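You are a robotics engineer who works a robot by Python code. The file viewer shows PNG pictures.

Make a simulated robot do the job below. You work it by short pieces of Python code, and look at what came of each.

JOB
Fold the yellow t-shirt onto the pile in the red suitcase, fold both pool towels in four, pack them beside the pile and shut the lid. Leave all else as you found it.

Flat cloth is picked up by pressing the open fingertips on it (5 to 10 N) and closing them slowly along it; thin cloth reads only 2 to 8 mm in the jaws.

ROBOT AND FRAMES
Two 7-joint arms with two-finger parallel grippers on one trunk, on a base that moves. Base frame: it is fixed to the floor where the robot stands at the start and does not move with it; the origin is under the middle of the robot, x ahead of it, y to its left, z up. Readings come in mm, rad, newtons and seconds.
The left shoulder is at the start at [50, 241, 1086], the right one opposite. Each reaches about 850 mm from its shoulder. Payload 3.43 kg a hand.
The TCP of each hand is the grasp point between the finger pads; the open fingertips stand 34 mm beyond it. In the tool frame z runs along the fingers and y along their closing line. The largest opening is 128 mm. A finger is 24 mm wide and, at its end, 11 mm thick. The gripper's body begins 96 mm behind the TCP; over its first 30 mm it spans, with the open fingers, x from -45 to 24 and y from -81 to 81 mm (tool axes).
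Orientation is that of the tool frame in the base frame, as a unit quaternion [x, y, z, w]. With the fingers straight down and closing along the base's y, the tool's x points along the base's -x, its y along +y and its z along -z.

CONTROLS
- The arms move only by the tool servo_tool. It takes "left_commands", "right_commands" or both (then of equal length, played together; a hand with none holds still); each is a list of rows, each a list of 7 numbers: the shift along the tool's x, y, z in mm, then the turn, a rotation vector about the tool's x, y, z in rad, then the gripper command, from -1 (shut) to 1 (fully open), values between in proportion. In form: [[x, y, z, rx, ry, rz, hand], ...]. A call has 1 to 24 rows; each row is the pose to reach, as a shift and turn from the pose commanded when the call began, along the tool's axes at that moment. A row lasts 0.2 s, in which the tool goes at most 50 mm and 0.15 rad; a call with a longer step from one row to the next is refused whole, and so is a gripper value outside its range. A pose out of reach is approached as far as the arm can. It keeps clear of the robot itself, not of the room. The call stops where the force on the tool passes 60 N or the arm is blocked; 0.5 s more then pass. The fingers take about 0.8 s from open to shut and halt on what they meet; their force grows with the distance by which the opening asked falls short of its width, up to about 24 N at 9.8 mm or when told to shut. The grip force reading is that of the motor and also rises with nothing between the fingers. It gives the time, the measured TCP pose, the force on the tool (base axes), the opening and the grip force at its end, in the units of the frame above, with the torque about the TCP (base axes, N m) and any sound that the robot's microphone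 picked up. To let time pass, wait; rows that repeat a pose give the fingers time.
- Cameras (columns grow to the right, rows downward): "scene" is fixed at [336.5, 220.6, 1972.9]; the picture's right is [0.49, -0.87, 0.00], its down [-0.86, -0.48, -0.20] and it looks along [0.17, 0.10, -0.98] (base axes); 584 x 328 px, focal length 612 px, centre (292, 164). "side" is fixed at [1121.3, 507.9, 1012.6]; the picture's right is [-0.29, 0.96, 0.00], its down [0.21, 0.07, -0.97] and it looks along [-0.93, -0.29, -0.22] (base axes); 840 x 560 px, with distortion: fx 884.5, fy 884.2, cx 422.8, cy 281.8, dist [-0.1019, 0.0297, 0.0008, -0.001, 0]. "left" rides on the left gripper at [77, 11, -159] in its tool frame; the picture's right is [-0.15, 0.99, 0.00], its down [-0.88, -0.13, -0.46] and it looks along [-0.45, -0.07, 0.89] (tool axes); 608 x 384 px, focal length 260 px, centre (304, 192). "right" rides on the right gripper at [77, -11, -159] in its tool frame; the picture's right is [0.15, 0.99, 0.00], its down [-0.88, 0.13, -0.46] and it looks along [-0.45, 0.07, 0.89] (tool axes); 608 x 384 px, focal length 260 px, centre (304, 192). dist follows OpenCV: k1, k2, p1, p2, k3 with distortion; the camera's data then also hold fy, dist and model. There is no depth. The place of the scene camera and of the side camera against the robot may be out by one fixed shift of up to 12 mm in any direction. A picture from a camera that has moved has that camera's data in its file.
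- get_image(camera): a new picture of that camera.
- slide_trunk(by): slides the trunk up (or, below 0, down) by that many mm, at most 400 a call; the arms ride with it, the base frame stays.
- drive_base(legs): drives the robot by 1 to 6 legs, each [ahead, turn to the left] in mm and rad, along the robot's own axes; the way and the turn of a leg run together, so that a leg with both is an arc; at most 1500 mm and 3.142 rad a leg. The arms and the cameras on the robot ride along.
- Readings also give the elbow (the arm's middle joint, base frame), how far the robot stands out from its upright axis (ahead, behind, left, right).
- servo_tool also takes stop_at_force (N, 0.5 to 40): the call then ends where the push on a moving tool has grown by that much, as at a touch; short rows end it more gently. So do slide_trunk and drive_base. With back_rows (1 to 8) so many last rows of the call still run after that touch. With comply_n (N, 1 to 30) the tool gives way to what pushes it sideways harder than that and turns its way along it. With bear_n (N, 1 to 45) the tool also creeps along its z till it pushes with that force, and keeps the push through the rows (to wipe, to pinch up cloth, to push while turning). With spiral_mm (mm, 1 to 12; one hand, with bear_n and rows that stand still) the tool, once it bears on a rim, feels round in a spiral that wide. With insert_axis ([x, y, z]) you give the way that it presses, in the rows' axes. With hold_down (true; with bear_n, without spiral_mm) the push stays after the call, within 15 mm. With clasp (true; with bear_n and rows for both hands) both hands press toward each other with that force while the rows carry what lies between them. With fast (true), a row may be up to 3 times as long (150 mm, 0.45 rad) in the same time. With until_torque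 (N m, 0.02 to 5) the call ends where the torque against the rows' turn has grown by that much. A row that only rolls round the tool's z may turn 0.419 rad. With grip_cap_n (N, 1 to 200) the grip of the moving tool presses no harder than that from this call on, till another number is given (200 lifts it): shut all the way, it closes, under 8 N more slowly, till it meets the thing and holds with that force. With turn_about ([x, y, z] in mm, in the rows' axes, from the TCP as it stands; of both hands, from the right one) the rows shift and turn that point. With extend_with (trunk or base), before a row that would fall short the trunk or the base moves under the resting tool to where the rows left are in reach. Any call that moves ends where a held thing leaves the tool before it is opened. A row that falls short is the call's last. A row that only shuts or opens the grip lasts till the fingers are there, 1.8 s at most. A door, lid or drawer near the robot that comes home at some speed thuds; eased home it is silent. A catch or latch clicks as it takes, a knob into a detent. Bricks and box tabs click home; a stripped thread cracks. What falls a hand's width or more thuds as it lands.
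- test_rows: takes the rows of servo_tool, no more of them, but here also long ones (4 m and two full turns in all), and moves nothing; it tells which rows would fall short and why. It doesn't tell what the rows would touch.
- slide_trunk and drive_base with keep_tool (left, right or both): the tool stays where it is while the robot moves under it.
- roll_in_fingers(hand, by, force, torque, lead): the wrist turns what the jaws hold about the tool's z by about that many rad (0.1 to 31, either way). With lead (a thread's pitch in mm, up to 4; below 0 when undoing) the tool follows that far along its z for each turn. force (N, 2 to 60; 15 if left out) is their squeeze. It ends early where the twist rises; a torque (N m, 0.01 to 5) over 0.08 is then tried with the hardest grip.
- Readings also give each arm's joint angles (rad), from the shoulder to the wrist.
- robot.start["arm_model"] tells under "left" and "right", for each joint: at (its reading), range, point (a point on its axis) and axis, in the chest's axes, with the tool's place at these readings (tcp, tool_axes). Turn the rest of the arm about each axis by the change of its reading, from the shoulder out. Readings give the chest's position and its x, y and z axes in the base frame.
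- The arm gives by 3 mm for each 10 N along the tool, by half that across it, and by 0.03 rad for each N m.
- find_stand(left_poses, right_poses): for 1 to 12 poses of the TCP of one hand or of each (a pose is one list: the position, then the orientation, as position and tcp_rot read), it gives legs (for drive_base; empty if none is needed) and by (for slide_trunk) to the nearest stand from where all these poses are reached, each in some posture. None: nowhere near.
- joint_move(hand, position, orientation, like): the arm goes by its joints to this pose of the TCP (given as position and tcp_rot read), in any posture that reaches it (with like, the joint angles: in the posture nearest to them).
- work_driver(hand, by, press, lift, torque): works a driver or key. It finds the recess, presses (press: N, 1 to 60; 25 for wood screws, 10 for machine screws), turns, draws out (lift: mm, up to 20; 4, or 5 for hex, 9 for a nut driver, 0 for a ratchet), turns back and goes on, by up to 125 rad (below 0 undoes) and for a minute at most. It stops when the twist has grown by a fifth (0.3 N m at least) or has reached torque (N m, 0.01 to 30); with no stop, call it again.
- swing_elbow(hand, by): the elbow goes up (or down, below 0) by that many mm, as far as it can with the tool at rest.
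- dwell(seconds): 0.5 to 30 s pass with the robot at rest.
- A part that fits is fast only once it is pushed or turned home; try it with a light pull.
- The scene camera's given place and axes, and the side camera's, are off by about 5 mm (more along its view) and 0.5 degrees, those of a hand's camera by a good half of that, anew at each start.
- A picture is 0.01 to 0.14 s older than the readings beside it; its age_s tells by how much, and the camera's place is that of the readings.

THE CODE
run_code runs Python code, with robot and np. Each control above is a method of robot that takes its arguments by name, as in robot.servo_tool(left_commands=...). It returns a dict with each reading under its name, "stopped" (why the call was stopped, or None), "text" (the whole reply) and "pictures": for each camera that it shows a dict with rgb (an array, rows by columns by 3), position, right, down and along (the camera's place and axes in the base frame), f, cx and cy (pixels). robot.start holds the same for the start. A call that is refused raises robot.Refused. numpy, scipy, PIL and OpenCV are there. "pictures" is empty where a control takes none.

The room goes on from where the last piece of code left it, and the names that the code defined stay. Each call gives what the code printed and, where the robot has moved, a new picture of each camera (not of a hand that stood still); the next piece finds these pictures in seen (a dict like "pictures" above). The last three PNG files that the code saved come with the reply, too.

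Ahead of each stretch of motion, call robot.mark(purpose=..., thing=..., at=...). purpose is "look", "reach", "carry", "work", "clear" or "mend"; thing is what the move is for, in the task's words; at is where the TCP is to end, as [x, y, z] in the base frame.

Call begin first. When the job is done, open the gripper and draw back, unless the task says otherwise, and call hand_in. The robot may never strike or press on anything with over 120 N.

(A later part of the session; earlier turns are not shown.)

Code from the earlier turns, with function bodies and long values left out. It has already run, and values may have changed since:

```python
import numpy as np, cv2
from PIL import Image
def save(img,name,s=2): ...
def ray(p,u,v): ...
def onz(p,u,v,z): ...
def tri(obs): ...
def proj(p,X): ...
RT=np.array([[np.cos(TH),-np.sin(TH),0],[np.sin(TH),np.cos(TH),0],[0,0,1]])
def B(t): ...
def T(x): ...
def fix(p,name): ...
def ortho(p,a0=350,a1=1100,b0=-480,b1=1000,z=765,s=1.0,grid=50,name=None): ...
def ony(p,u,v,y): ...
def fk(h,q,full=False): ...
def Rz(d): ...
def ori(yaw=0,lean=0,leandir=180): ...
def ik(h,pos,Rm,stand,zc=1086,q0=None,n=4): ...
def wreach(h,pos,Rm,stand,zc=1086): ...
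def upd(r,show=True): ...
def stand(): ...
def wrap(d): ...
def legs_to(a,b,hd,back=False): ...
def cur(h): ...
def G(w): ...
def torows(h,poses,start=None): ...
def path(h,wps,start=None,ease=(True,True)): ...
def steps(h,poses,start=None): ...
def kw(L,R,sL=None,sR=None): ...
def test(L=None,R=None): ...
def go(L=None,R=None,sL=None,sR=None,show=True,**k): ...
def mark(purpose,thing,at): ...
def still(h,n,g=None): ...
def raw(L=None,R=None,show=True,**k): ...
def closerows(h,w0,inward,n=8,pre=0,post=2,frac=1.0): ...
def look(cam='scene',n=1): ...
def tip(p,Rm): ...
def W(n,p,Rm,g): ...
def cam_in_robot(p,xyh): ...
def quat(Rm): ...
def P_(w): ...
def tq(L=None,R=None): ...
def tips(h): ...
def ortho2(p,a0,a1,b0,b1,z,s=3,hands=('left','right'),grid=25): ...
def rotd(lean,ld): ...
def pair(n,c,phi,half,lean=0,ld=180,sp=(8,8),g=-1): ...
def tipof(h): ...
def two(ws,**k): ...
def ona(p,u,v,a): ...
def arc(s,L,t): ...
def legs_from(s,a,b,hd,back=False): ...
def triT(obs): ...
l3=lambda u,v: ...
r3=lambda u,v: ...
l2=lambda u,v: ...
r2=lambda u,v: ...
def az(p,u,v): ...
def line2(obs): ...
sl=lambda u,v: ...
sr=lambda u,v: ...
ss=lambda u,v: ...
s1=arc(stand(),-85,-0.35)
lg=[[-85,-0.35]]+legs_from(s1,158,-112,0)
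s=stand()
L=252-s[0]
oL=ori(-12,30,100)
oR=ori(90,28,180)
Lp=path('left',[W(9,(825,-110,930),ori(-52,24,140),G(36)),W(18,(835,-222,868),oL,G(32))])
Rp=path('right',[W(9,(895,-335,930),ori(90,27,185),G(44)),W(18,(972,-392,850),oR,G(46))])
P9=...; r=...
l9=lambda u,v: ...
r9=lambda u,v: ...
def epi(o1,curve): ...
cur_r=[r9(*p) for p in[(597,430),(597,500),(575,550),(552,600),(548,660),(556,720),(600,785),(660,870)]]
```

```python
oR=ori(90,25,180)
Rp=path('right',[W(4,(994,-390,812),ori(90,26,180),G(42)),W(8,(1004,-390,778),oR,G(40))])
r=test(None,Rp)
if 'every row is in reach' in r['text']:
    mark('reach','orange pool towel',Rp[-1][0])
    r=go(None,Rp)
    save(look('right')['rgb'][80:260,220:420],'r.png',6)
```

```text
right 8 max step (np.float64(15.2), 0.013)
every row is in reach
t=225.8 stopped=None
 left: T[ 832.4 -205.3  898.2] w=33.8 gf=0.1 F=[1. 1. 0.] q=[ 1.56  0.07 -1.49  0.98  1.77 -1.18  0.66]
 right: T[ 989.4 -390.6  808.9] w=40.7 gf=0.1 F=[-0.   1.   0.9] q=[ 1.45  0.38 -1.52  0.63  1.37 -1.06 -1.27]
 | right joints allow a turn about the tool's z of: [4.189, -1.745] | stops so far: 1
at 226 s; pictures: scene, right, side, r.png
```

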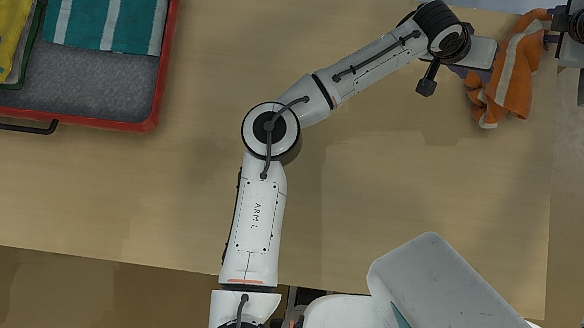

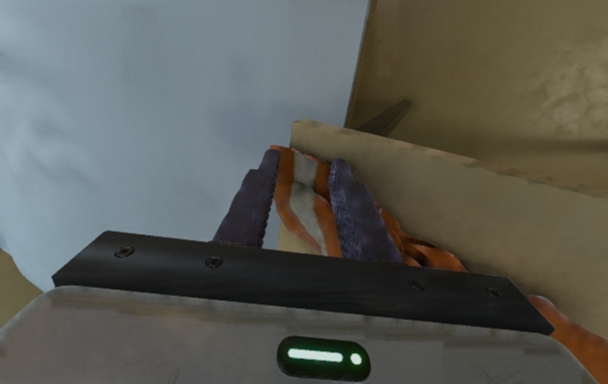

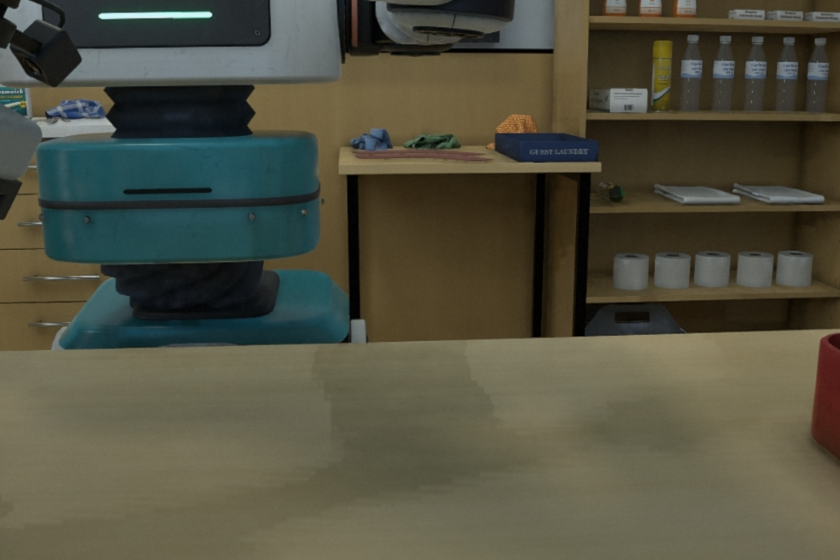

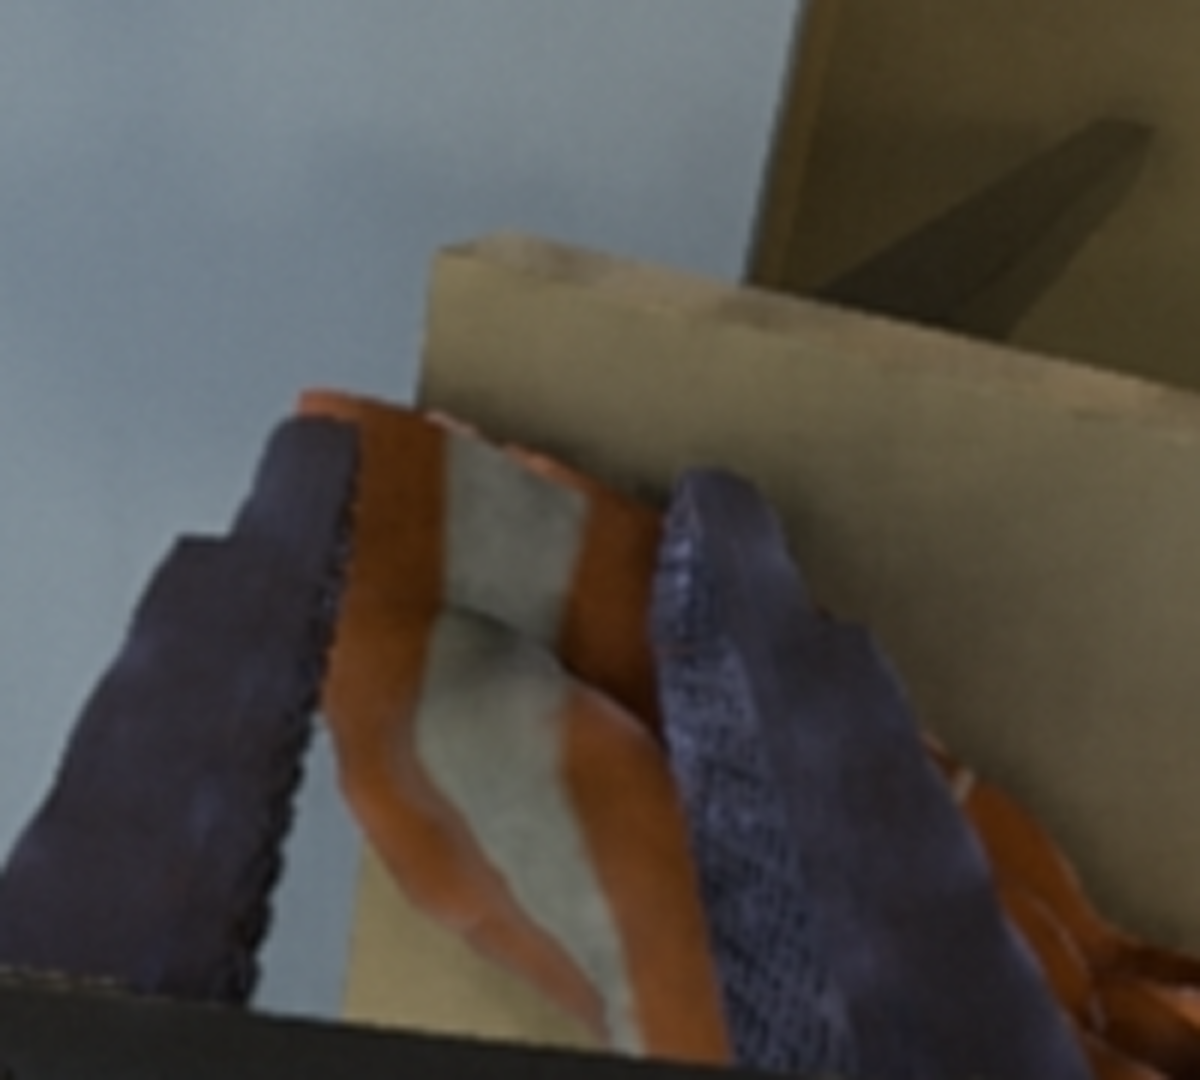

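```python
t0=tipof('right');Rm=cur('right')[1];yv=Rm[:,1]*np.sign(Rm[0,1]);print(t0,yv)
oR=ori(90,28,180)
Rp=path('right',[W(4,t0+yv*13+[0,0,3],oR,G(66))])
r=test(None,Rp)
if 'every row is in reach' in r['text']:
    mark('mend','orange pool towel',Rp[-1][0])
    r=go(None,Rp)
    P10=look('right');save(P10['rgb'][80:260,200:420],'r.png',6)
    save(look()['rgb'][0:135,455:584],'s.png',8)
```

```text
[1003.73758813 -390.64734045  778.06724161] [ 0.9068329  -0.00487025  0.42146219]
right 4 max step (np.float64(4.3), 0.018)
every row is in reach
t=226.9 stopped=None
 left: T[ 832.3 -205.1  897.6] w=33.8 gf=0.0 F=[ 1.1  2.  -0.1] q=[ 1.56  0.07 -1.49  0.98  1.77 -1.18  0.66]
 right: T[ 999.1 -390.   816.4] w=66.2 gf=0.0 F=[-0.1  1.7 -0.2] q=[ 1.46  0.39 -1.56  0.65  1.39 -1.   -1.26]
 | right joints allow a turn about the tool's z of: [4.189, -1.745] | stops so far: 1
at 227 s; pictures: scene, right, side, r.png, s.png
```

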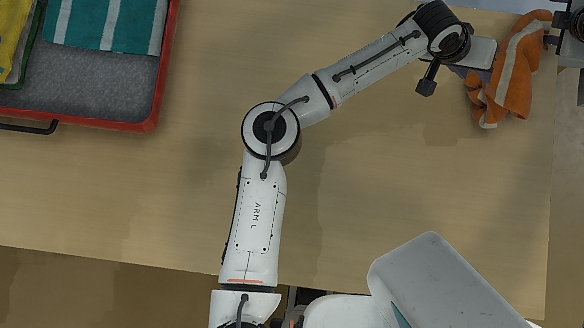

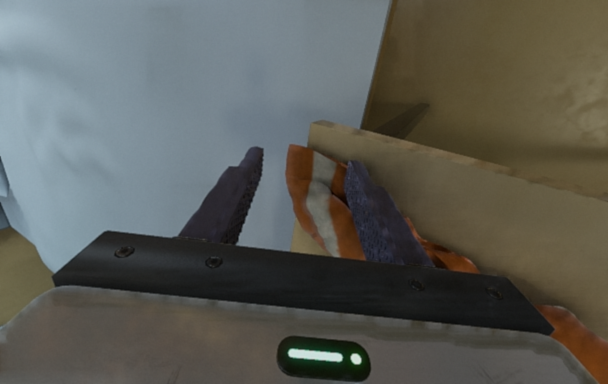

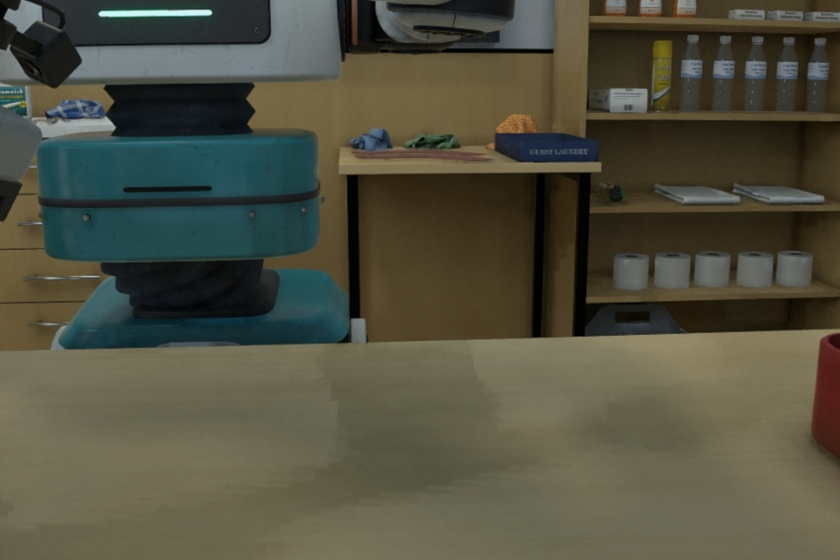

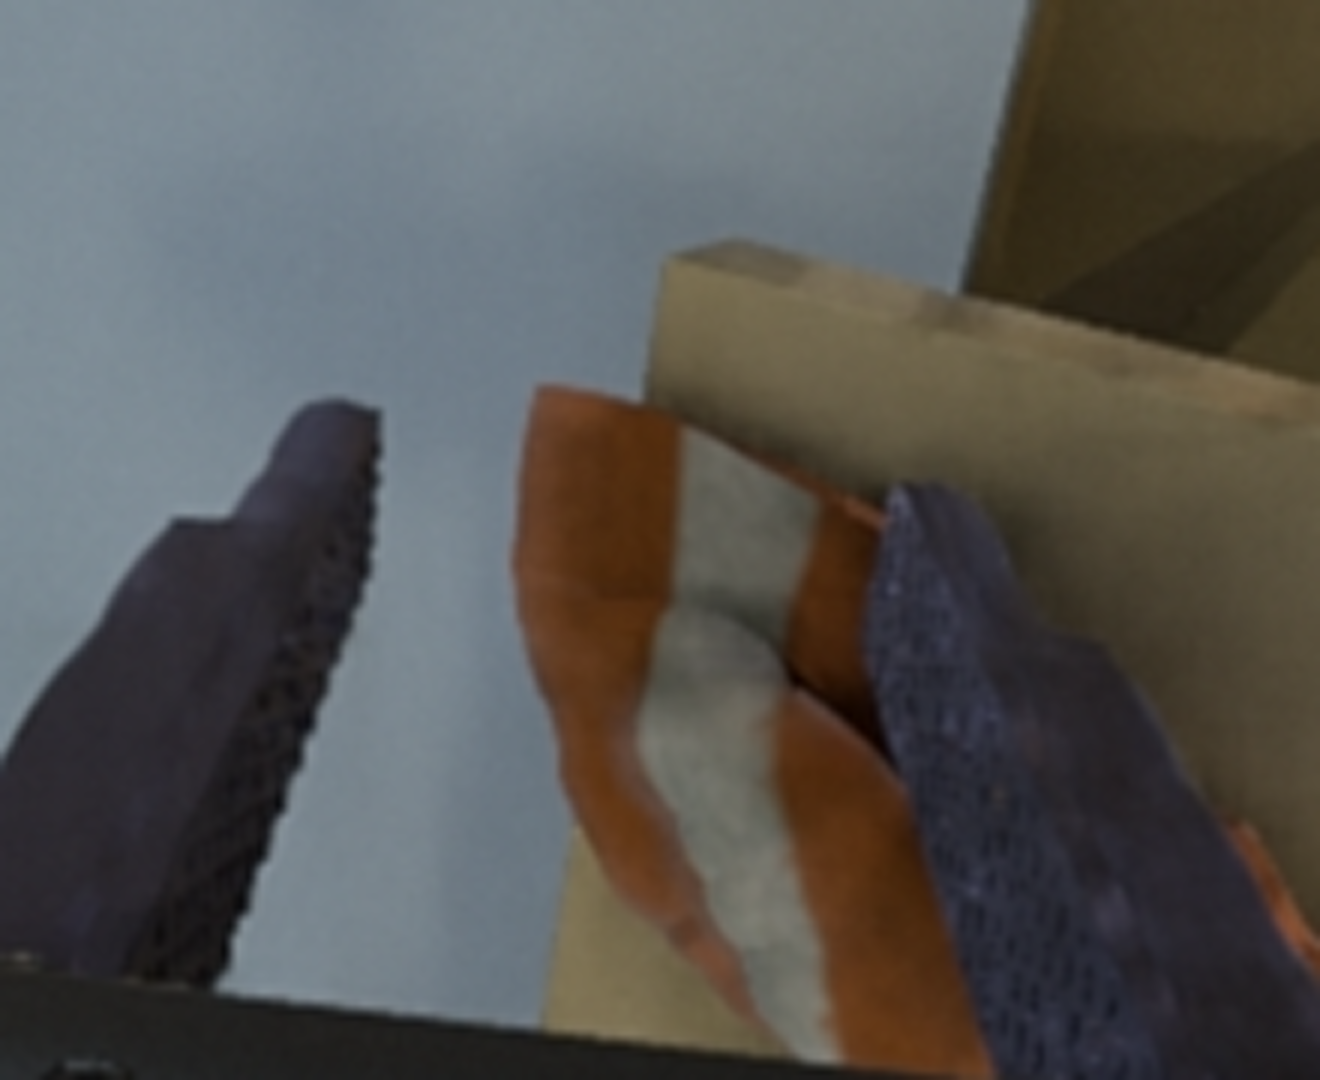

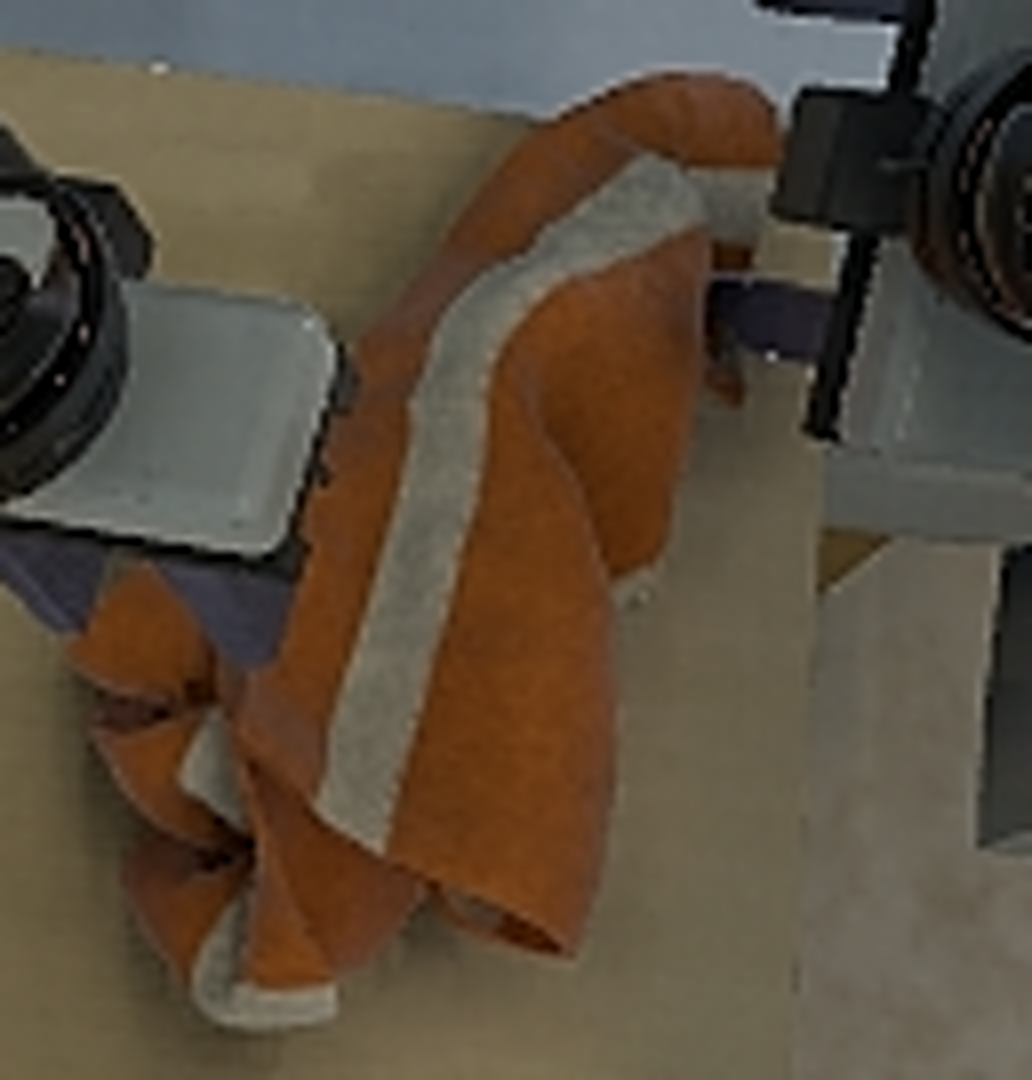

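```python
S7=look('scene',4)
r10=lambda u,v:(P10,200+u/6,80+v/6);s7=lambda u,v:(S7,455+u/8,v/8)
print('stripe inner end',triT([r10(818,497),s7(756,245)]))
print('stripe bump',triT([r10(790,685),s7(703,228)]),triT([r10(668,605),s7(680,170)]))
for nm,p in[('corner',(538,386)),('stripe out',(680,422)),('stripe in',(818,497)),('table corner',(670,256)),('edge30',(514,565))]:
    print(nm,[T(onz(*r10(*p),z)).round(0) for z in(762,775)])
Image.fromarray(np.hstack([ortho(P10,930,1070,-430,-300,764,5,10),ortho(S7,930,1070,-430,-300,764,5,10)])).save('o1.png')
```

```text
stripe inner end (array([ 995., -395.,  762.]), [1.5, 1.5])
stripe bump (array([ 989., -374.,  780.]), [0.8, 0.8]) (array([1013., -373.,  766.]), [2.1, 2.1])
corner [array([1044., -397.,  762.]), array([1037., -402.,  775.])]
stripe out [array([1020., -399.,  762.]), array([1014., -403.,  775.])]
stripe in [array([ 997., -394.,  762.]), array([ 993., -399.,  775.])]
table corner [array([1026., -421.,  762.]), array([1020., -424.,  775.])]
edge30 [array([1044., -368.,  762.]), array([1037., -374.,  775.])]
at 227 s; pictures: o1.png
```

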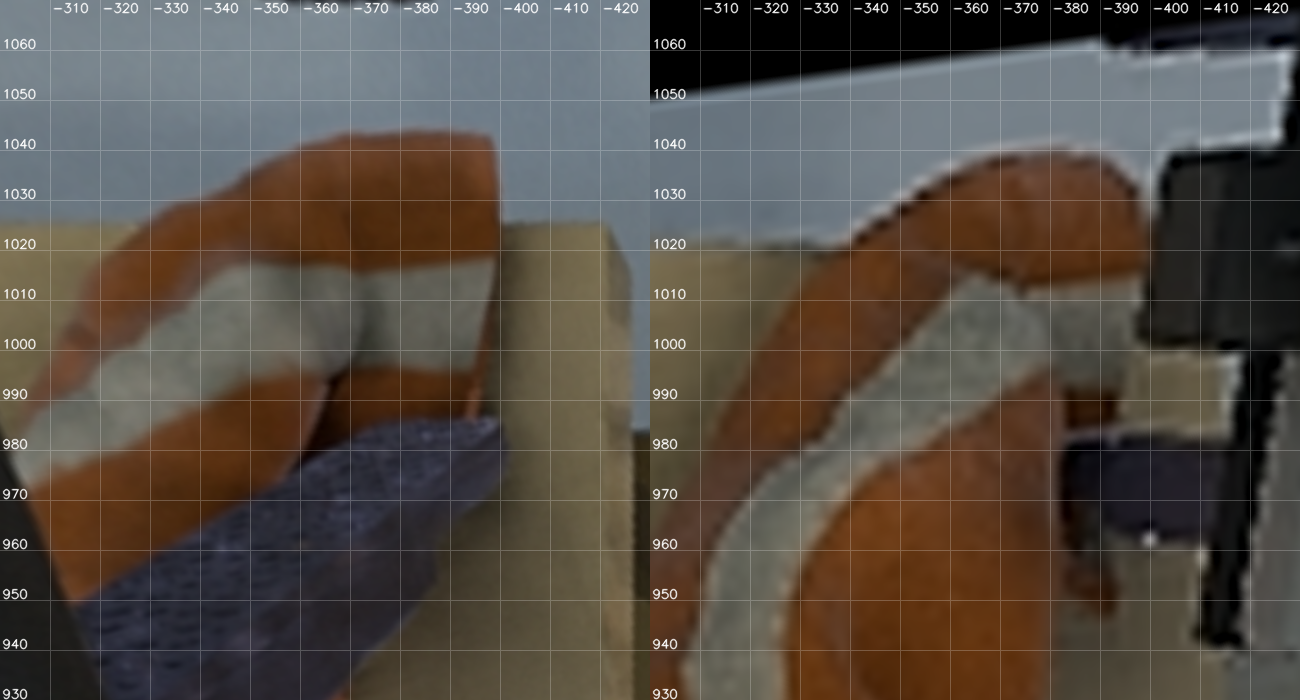

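```python
oR=ori(0,27,180)
Rp=path('right',[W(3,(1005,-389,815),ori(84,28,180),G(56)),W(10,(1005,-387,832),ori(35,28,180),G(42)),W(15,(1009,-386,812),ori(2,27,180),G(40)),W(20,(1012,-386,773),oR,G(40))])
r=test(None,Rp)
if 'every row is in reach' in r['text'] and steps('right',Rp)[1]<0.149:
    mark('mend','orange pool towel',Rp[-1][0])
    r=go(None,Rp)
    P10=look('right');save(P10['rgb'][80:260,200:420],'r.png',6)
```

```text
right 20 max step (np.float64(7.6), 0.188)
every row is in reach
at 227 s; pictures: scene, side
```

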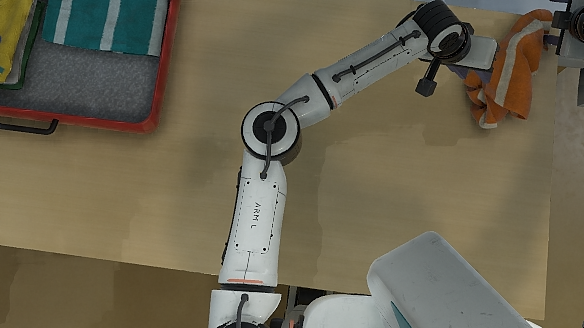

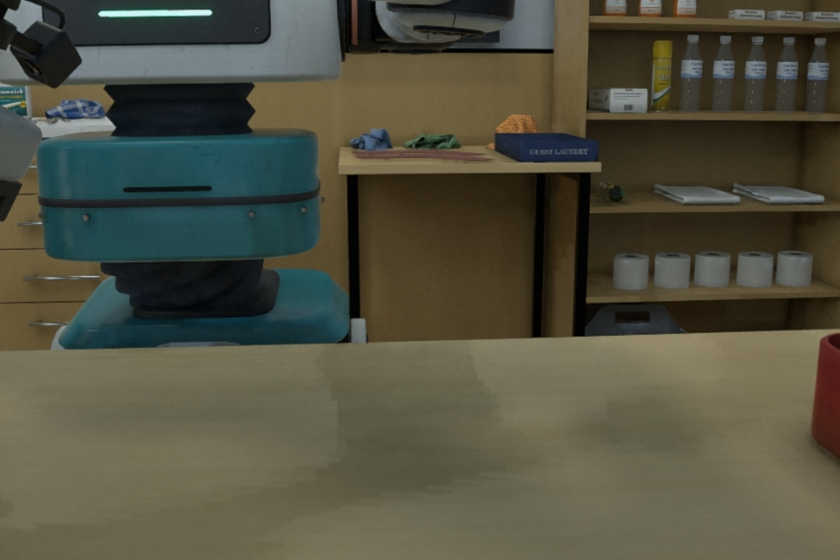

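```python
Rp=path('right',[W(4,(1005,-389,815),ori(82,28,180),G(56)),W(12,(1005,-387,832),ori(39,28,180),G(42)),W(19,(1009,-386,812),ori(2,27,180),G(40)),W(24,(1012,-386,773),oR,G(40))])
print(steps('right',Rp))
mark('mend','orange pool towel',Rp[-1][0])
r=go(None,Rp)
P10=look('right');save(P10['rgb'][80:260,200:420],'r.png',6)
```

```text
(np.float64(6.5), 0.145)
t=232.0 stopped=None
 left: T[ 832.3 -205.2  897.7] w=33.8 gf=0.1 F=[ 1.   1.7 -0.1] q=[ 1.56  0.07 -1.49  0.98  1.77 -1.18  0.66]
 right: T[ 997.5 -385.8  803.6] w=39.2 gf=0.0 F=[0.1 1.1 1. ] q=[ 1.42  0.36 -1.49  0.62  1.33 -1.02  0.3 ]
 | right joints allow a turn about the tool's z of: [2.618, -3.316] | stops so far: 1
at 232 s; pictures: scene, right, side, r.png
```

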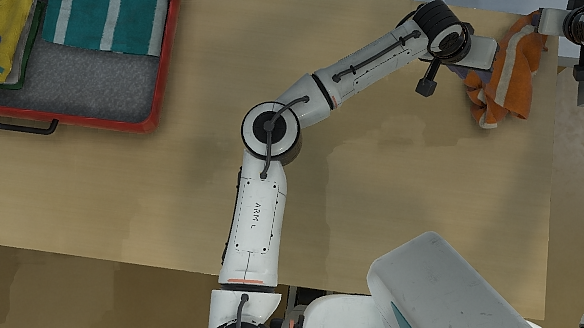

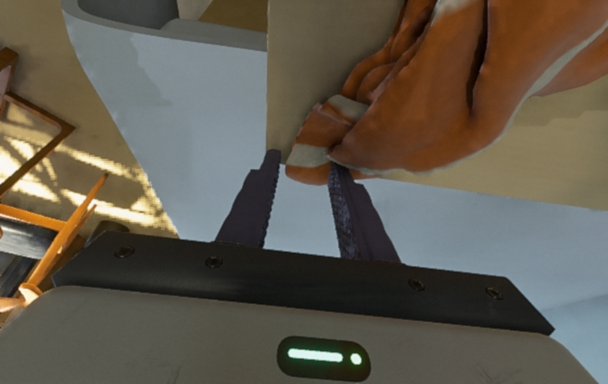

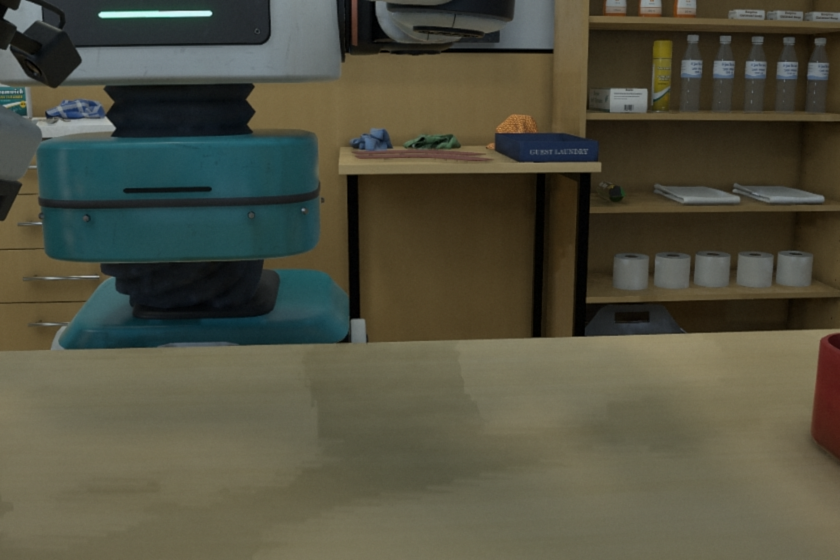

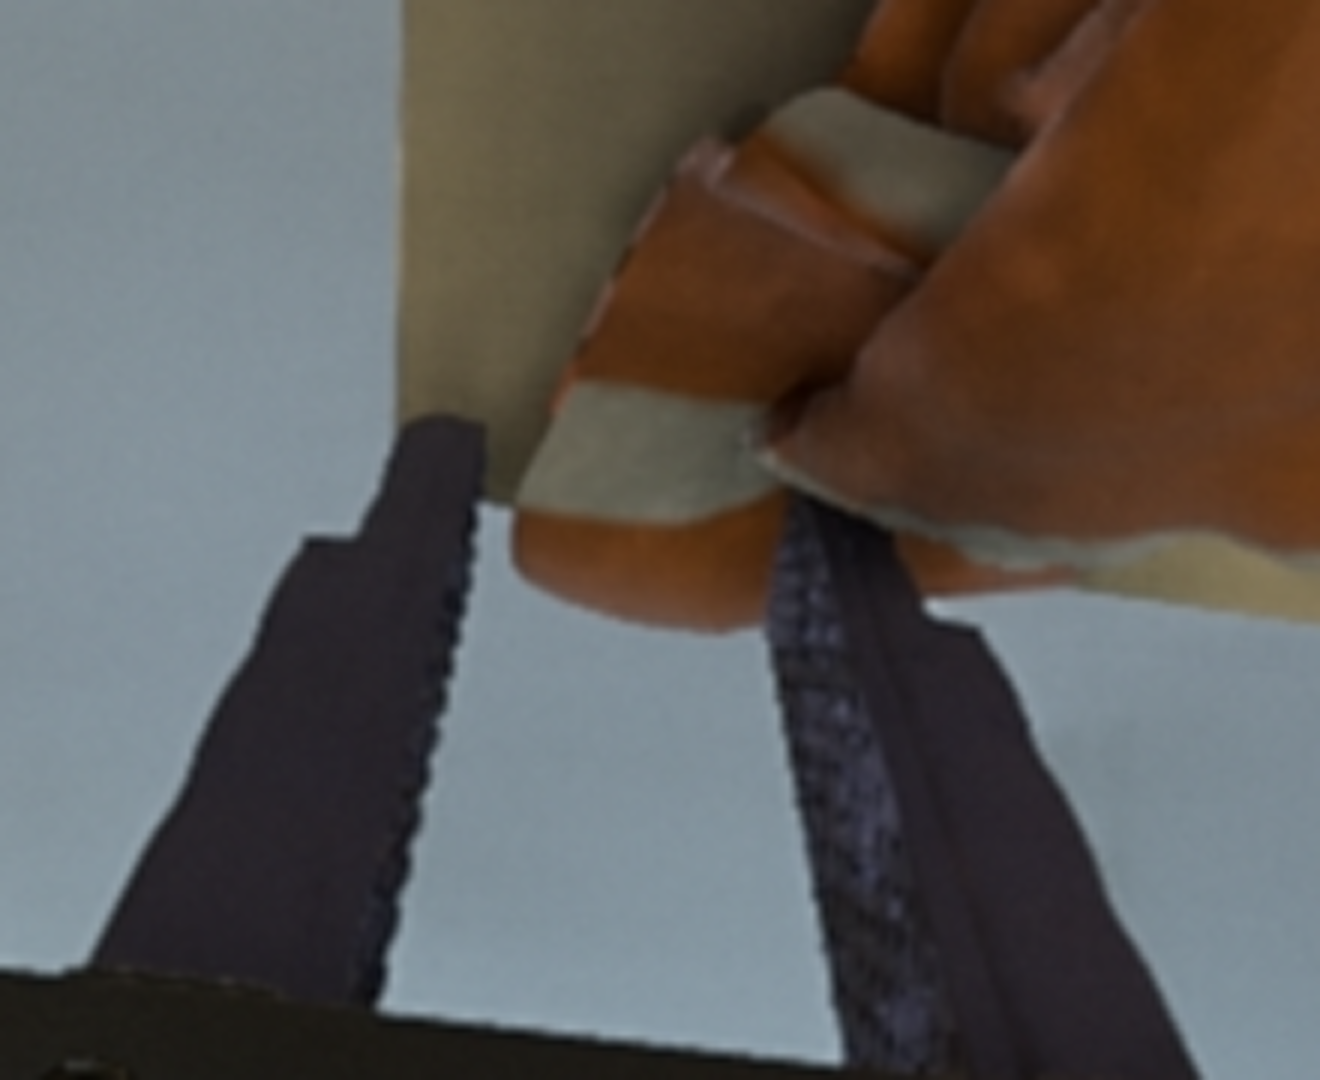

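```python
mark('work','orange pool towel',(1000,-370,798))
r=raw(None,closerows('right',40,(0,1,0),n=6,pre=6,post=2),bear_n=7)
print(tipof('right'))
P10=look('right');save(P10['rgb'][80:260,200:420],'r.png',6)
```

```text
t=235.2 stopped=None
 left: T[ 831.7 -205.2  898.3] w=33.8 gf=0.0 F=[0.6 1.4 0. ] q=[ 1.56  0.07 -1.49  0.98  1.77 -1.18  0.66]
 right: T[1002.5 -369.7  797.9] w=4.7 gf=23.2 F=[ 0.  -0.2  8.3] q=[ 1.41  0.31 -1.48  0.57  1.32 -1.    0.3 ]
 | stops so far: 1
[1018.36373685 -369.68920355  767.82730977]
at 235 s; pictures: scene, right, side, r.png
```

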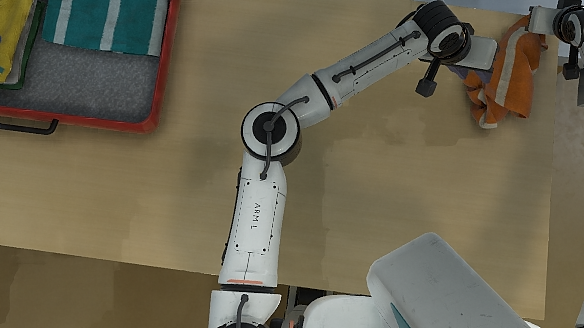

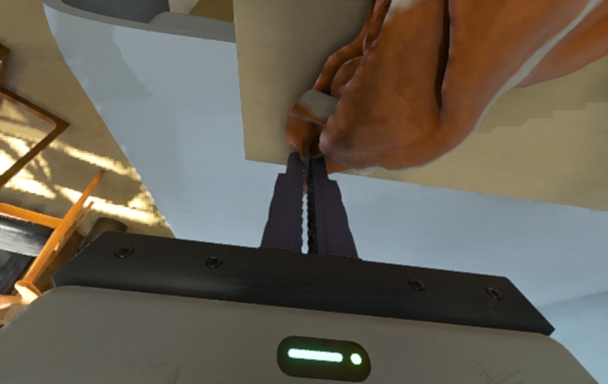

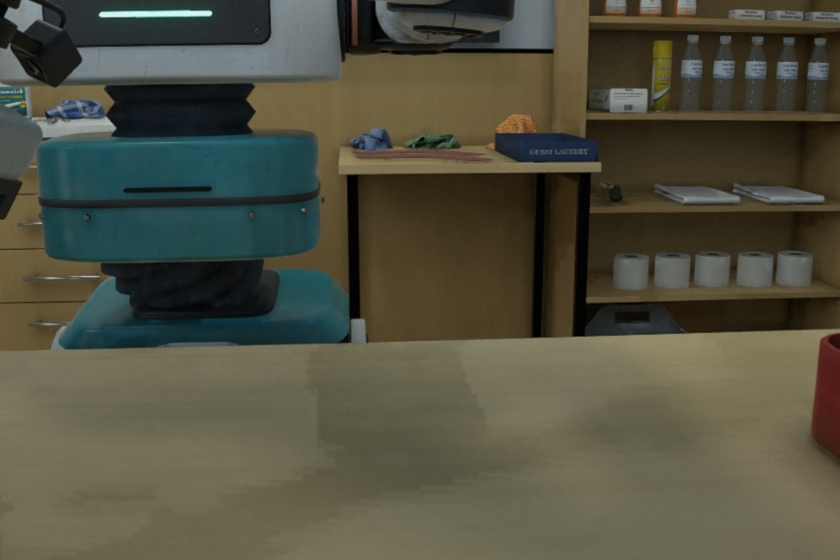

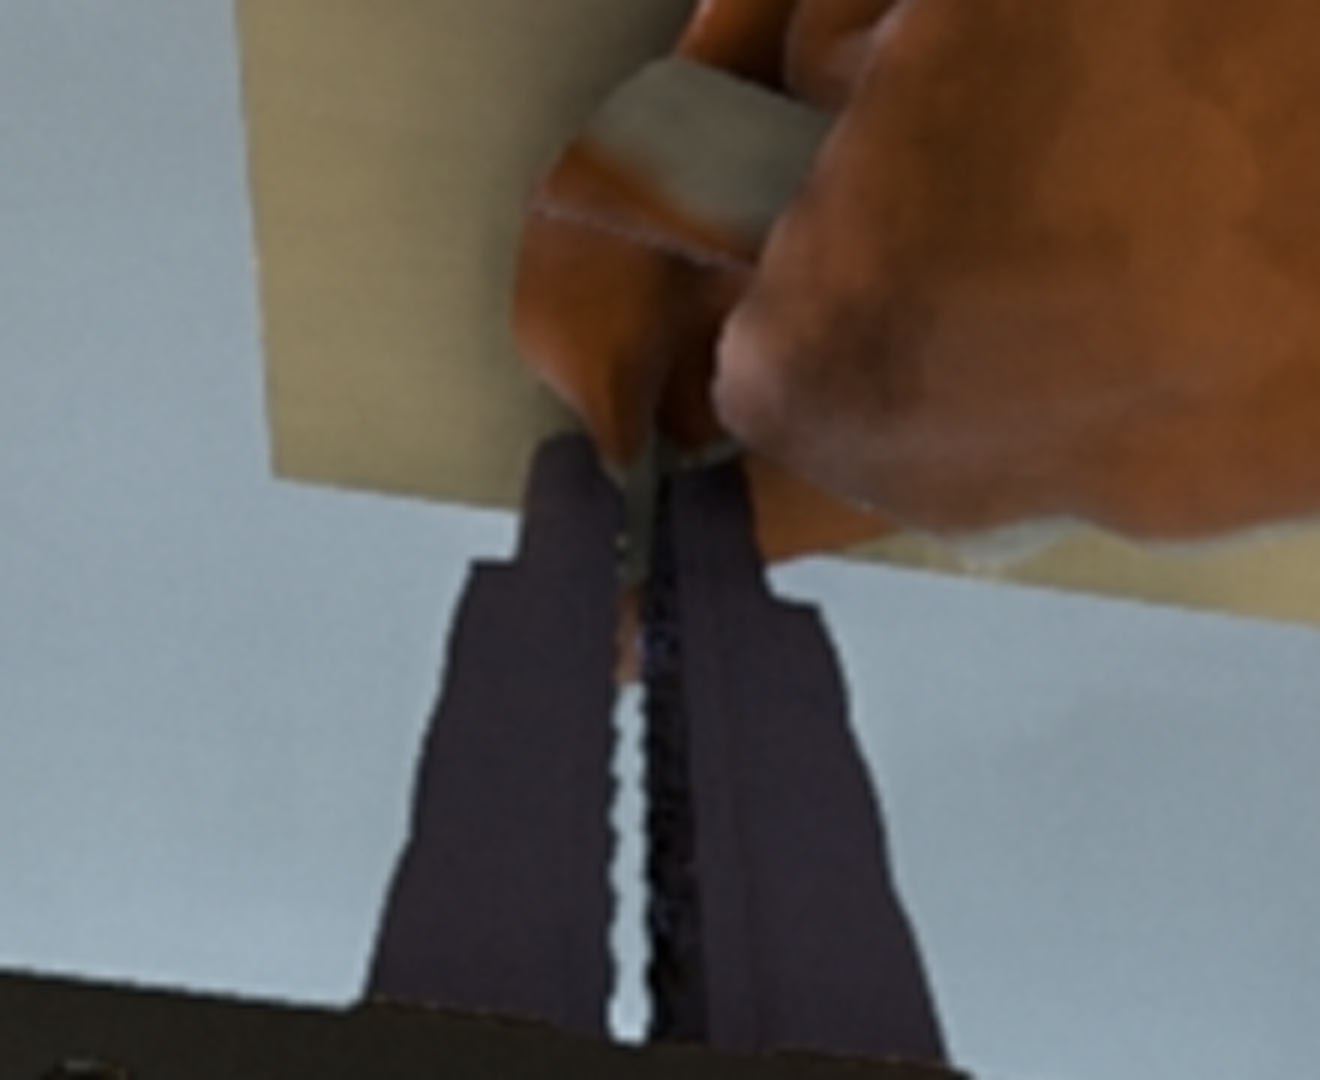

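```python
Rp=path('right',[W(4,(1005,-370,825),ori(0,28,180),-1),W(11,(930,-372,980),ori(0,33,180),-1),W(17,(860,-372,1095),ori(0,40,180),-1)])
r=test(None,Rp)
if 'every row is in reach' in r['text']:
    mark('work','orange pool towel',Rp[-1][0])
    r=go(None,Rp)
    P11={h:look(h,2) for h in('left','right','scene')}
    save(P11['left']['rgb'],'l.png',2.5);save(P11['scene']['rgb'][0:170,420:584],'s.png',7)
```

```text
right 17 max step (np.float64(41.7), 0.027)
every row is in reach
t=239.1 stopped=None
 left: T[ 832.3 -205.2  897.7] w=33.8 gf=0.0 F=[0.1 1.6 0.7] q=[ 1.56  0.07 -1.49  0.98  1.77 -1.18  0.66]
 right: T[ 841.5 -370.7 1118.9] w=4.7 gf=23.6 F=[ 1.5  0.9 -1.1] q=[ 1.91  0.84 -1.34  1.64  1.34 -1.56  0.78]
 | right joints allow a turn about the tool's z of: [2.269, -3.665] | stops so far: 1
at 241 s; pictures: scene, right, side, l.png, s.png
```

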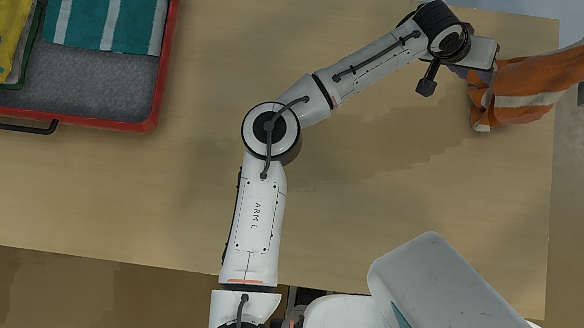

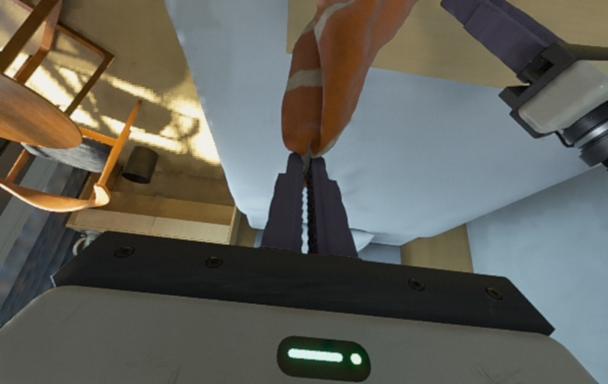

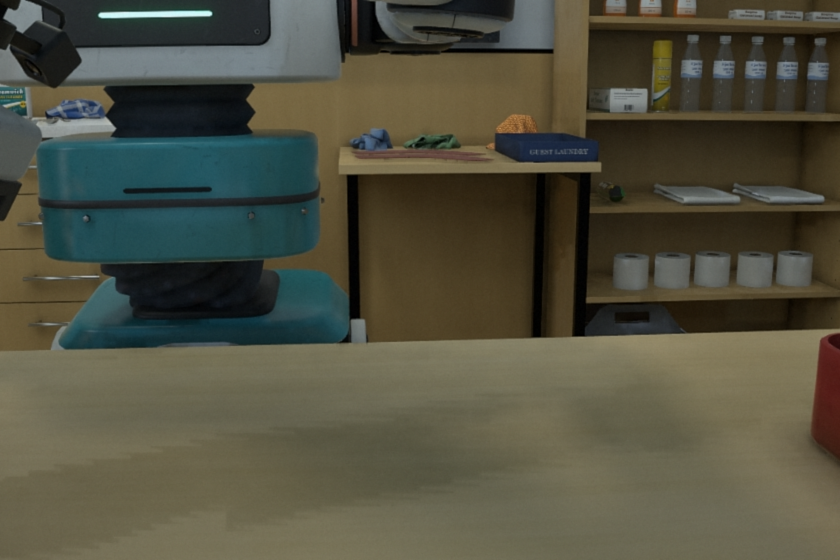

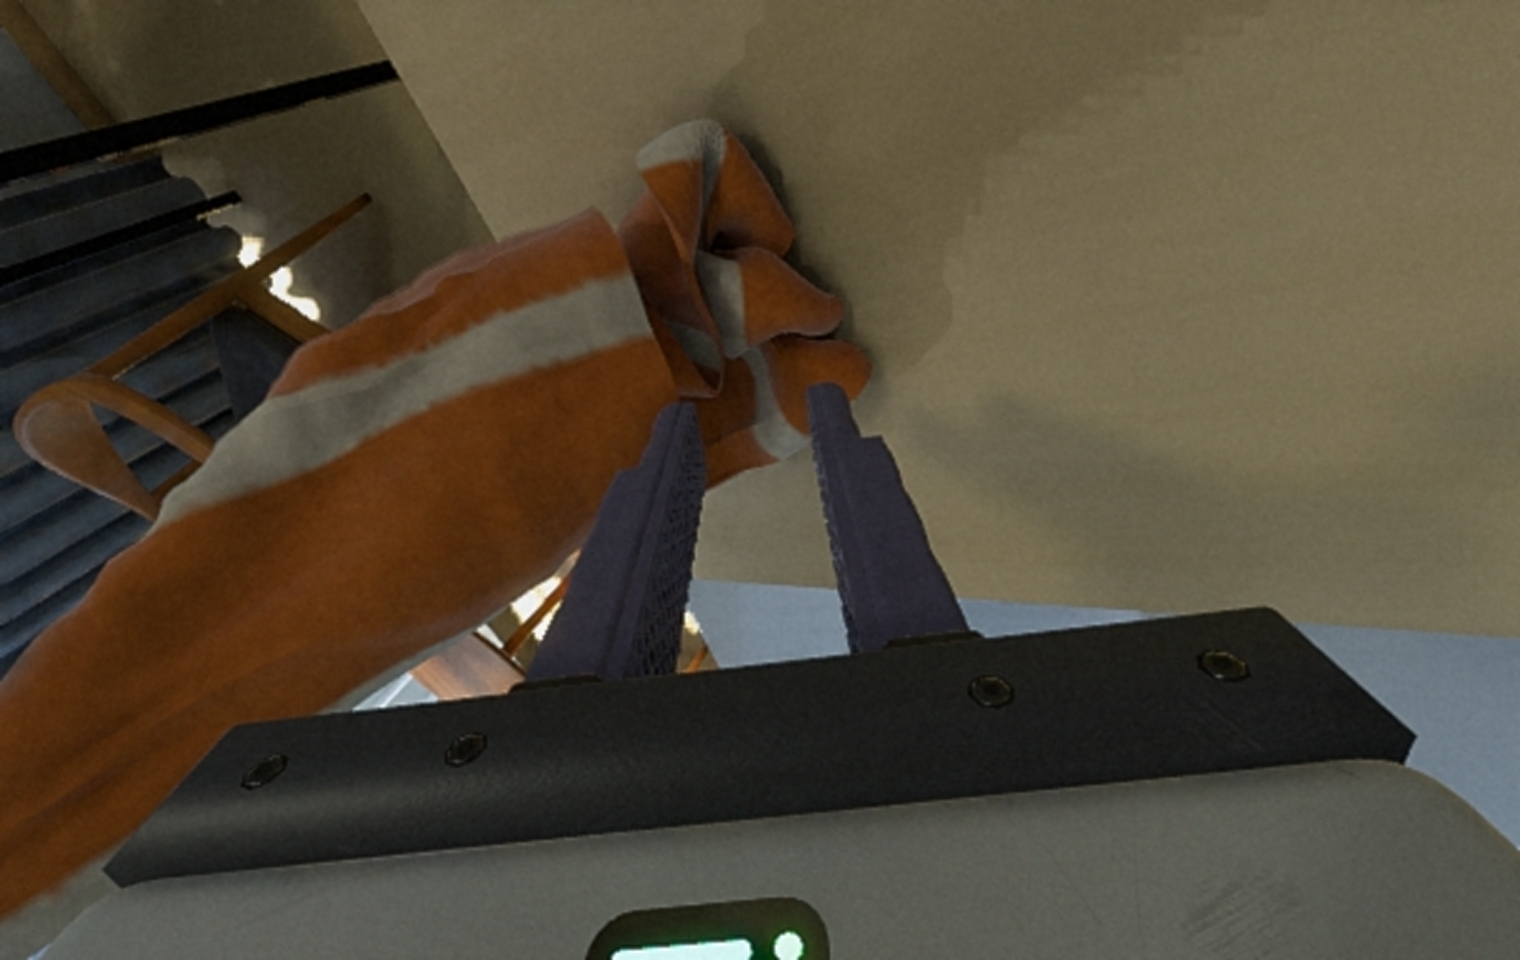

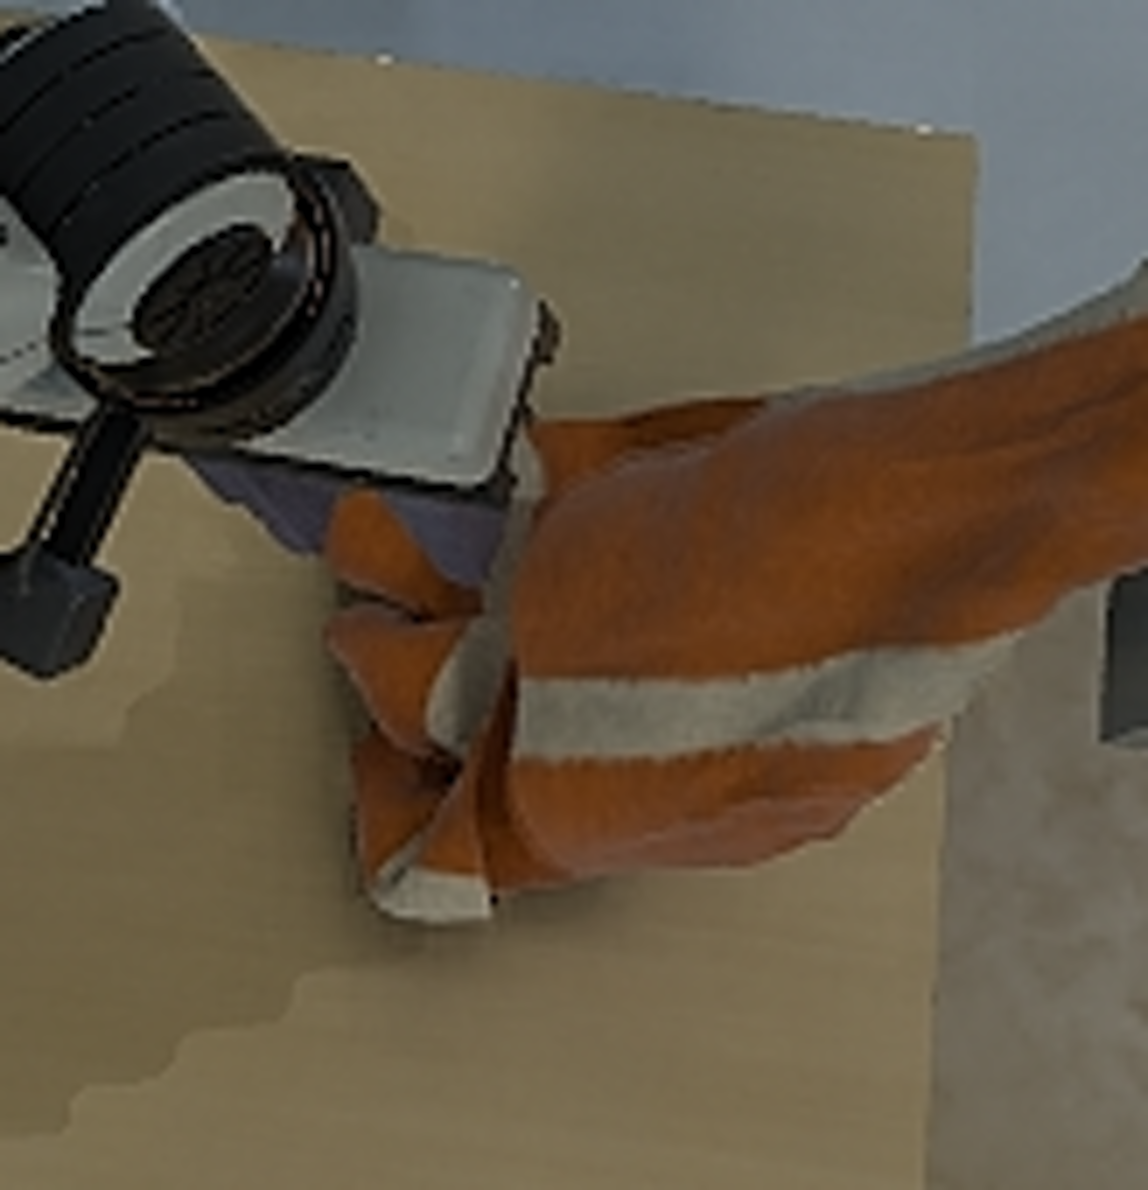

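```python
Lp=path('left',[W(9,(790,-40,935),ori(-45,50,95),G(40)),W(22,(740,110,990),ori(-90,78,92),G(50))])
Rp=path('right',[W(9,(810,-300,1200),ori(40,42,190),-1),W(22,(745,-70,1262),ori(100,45,205),-1)])
r=test(Lp,Rp)
if 'every row is in reach' in r['text'] and max(steps('right',Rp)[1],steps('left',Lp)[1])<0.149:
    mark('work','orange pool towel',Rp[-1][0])
    r=go(Lp,Rp)
    P12={h:look(h,1) for h in('left','right','scene','side')}
    save(P12['left']['rgb'],'l.png',2.5)
```

```text
left 22 max step (np.float64(28.0), 0.106)
right 22 max step (np.float64(26.0), 0.118)
every row is in reach
t=245.8 stopped=None
 left: T[739.9 143.7 996. ] w=48.8 gf=0.0 F=[1.4 1.8 0.4] q=[ 0.93  1.08 -0.76  1.37  2.58 -1.43 -1.41]
 right: T[ 722.5  -80.7 1285.9] w=4.5 gf=22.7 F=[1.  1.  0.3] q=[ 2.26  0.22 -1.21  1.38  1.58 -1.63 -0.47]
 | left joints allow a turn about the tool's z of: [1.745, -4.538] | right joints allow a turn about the tool's z of: [3.491, -2.443] | stops so far: 1
at 247 s; pictures: scene, right, left, side, l.png
```

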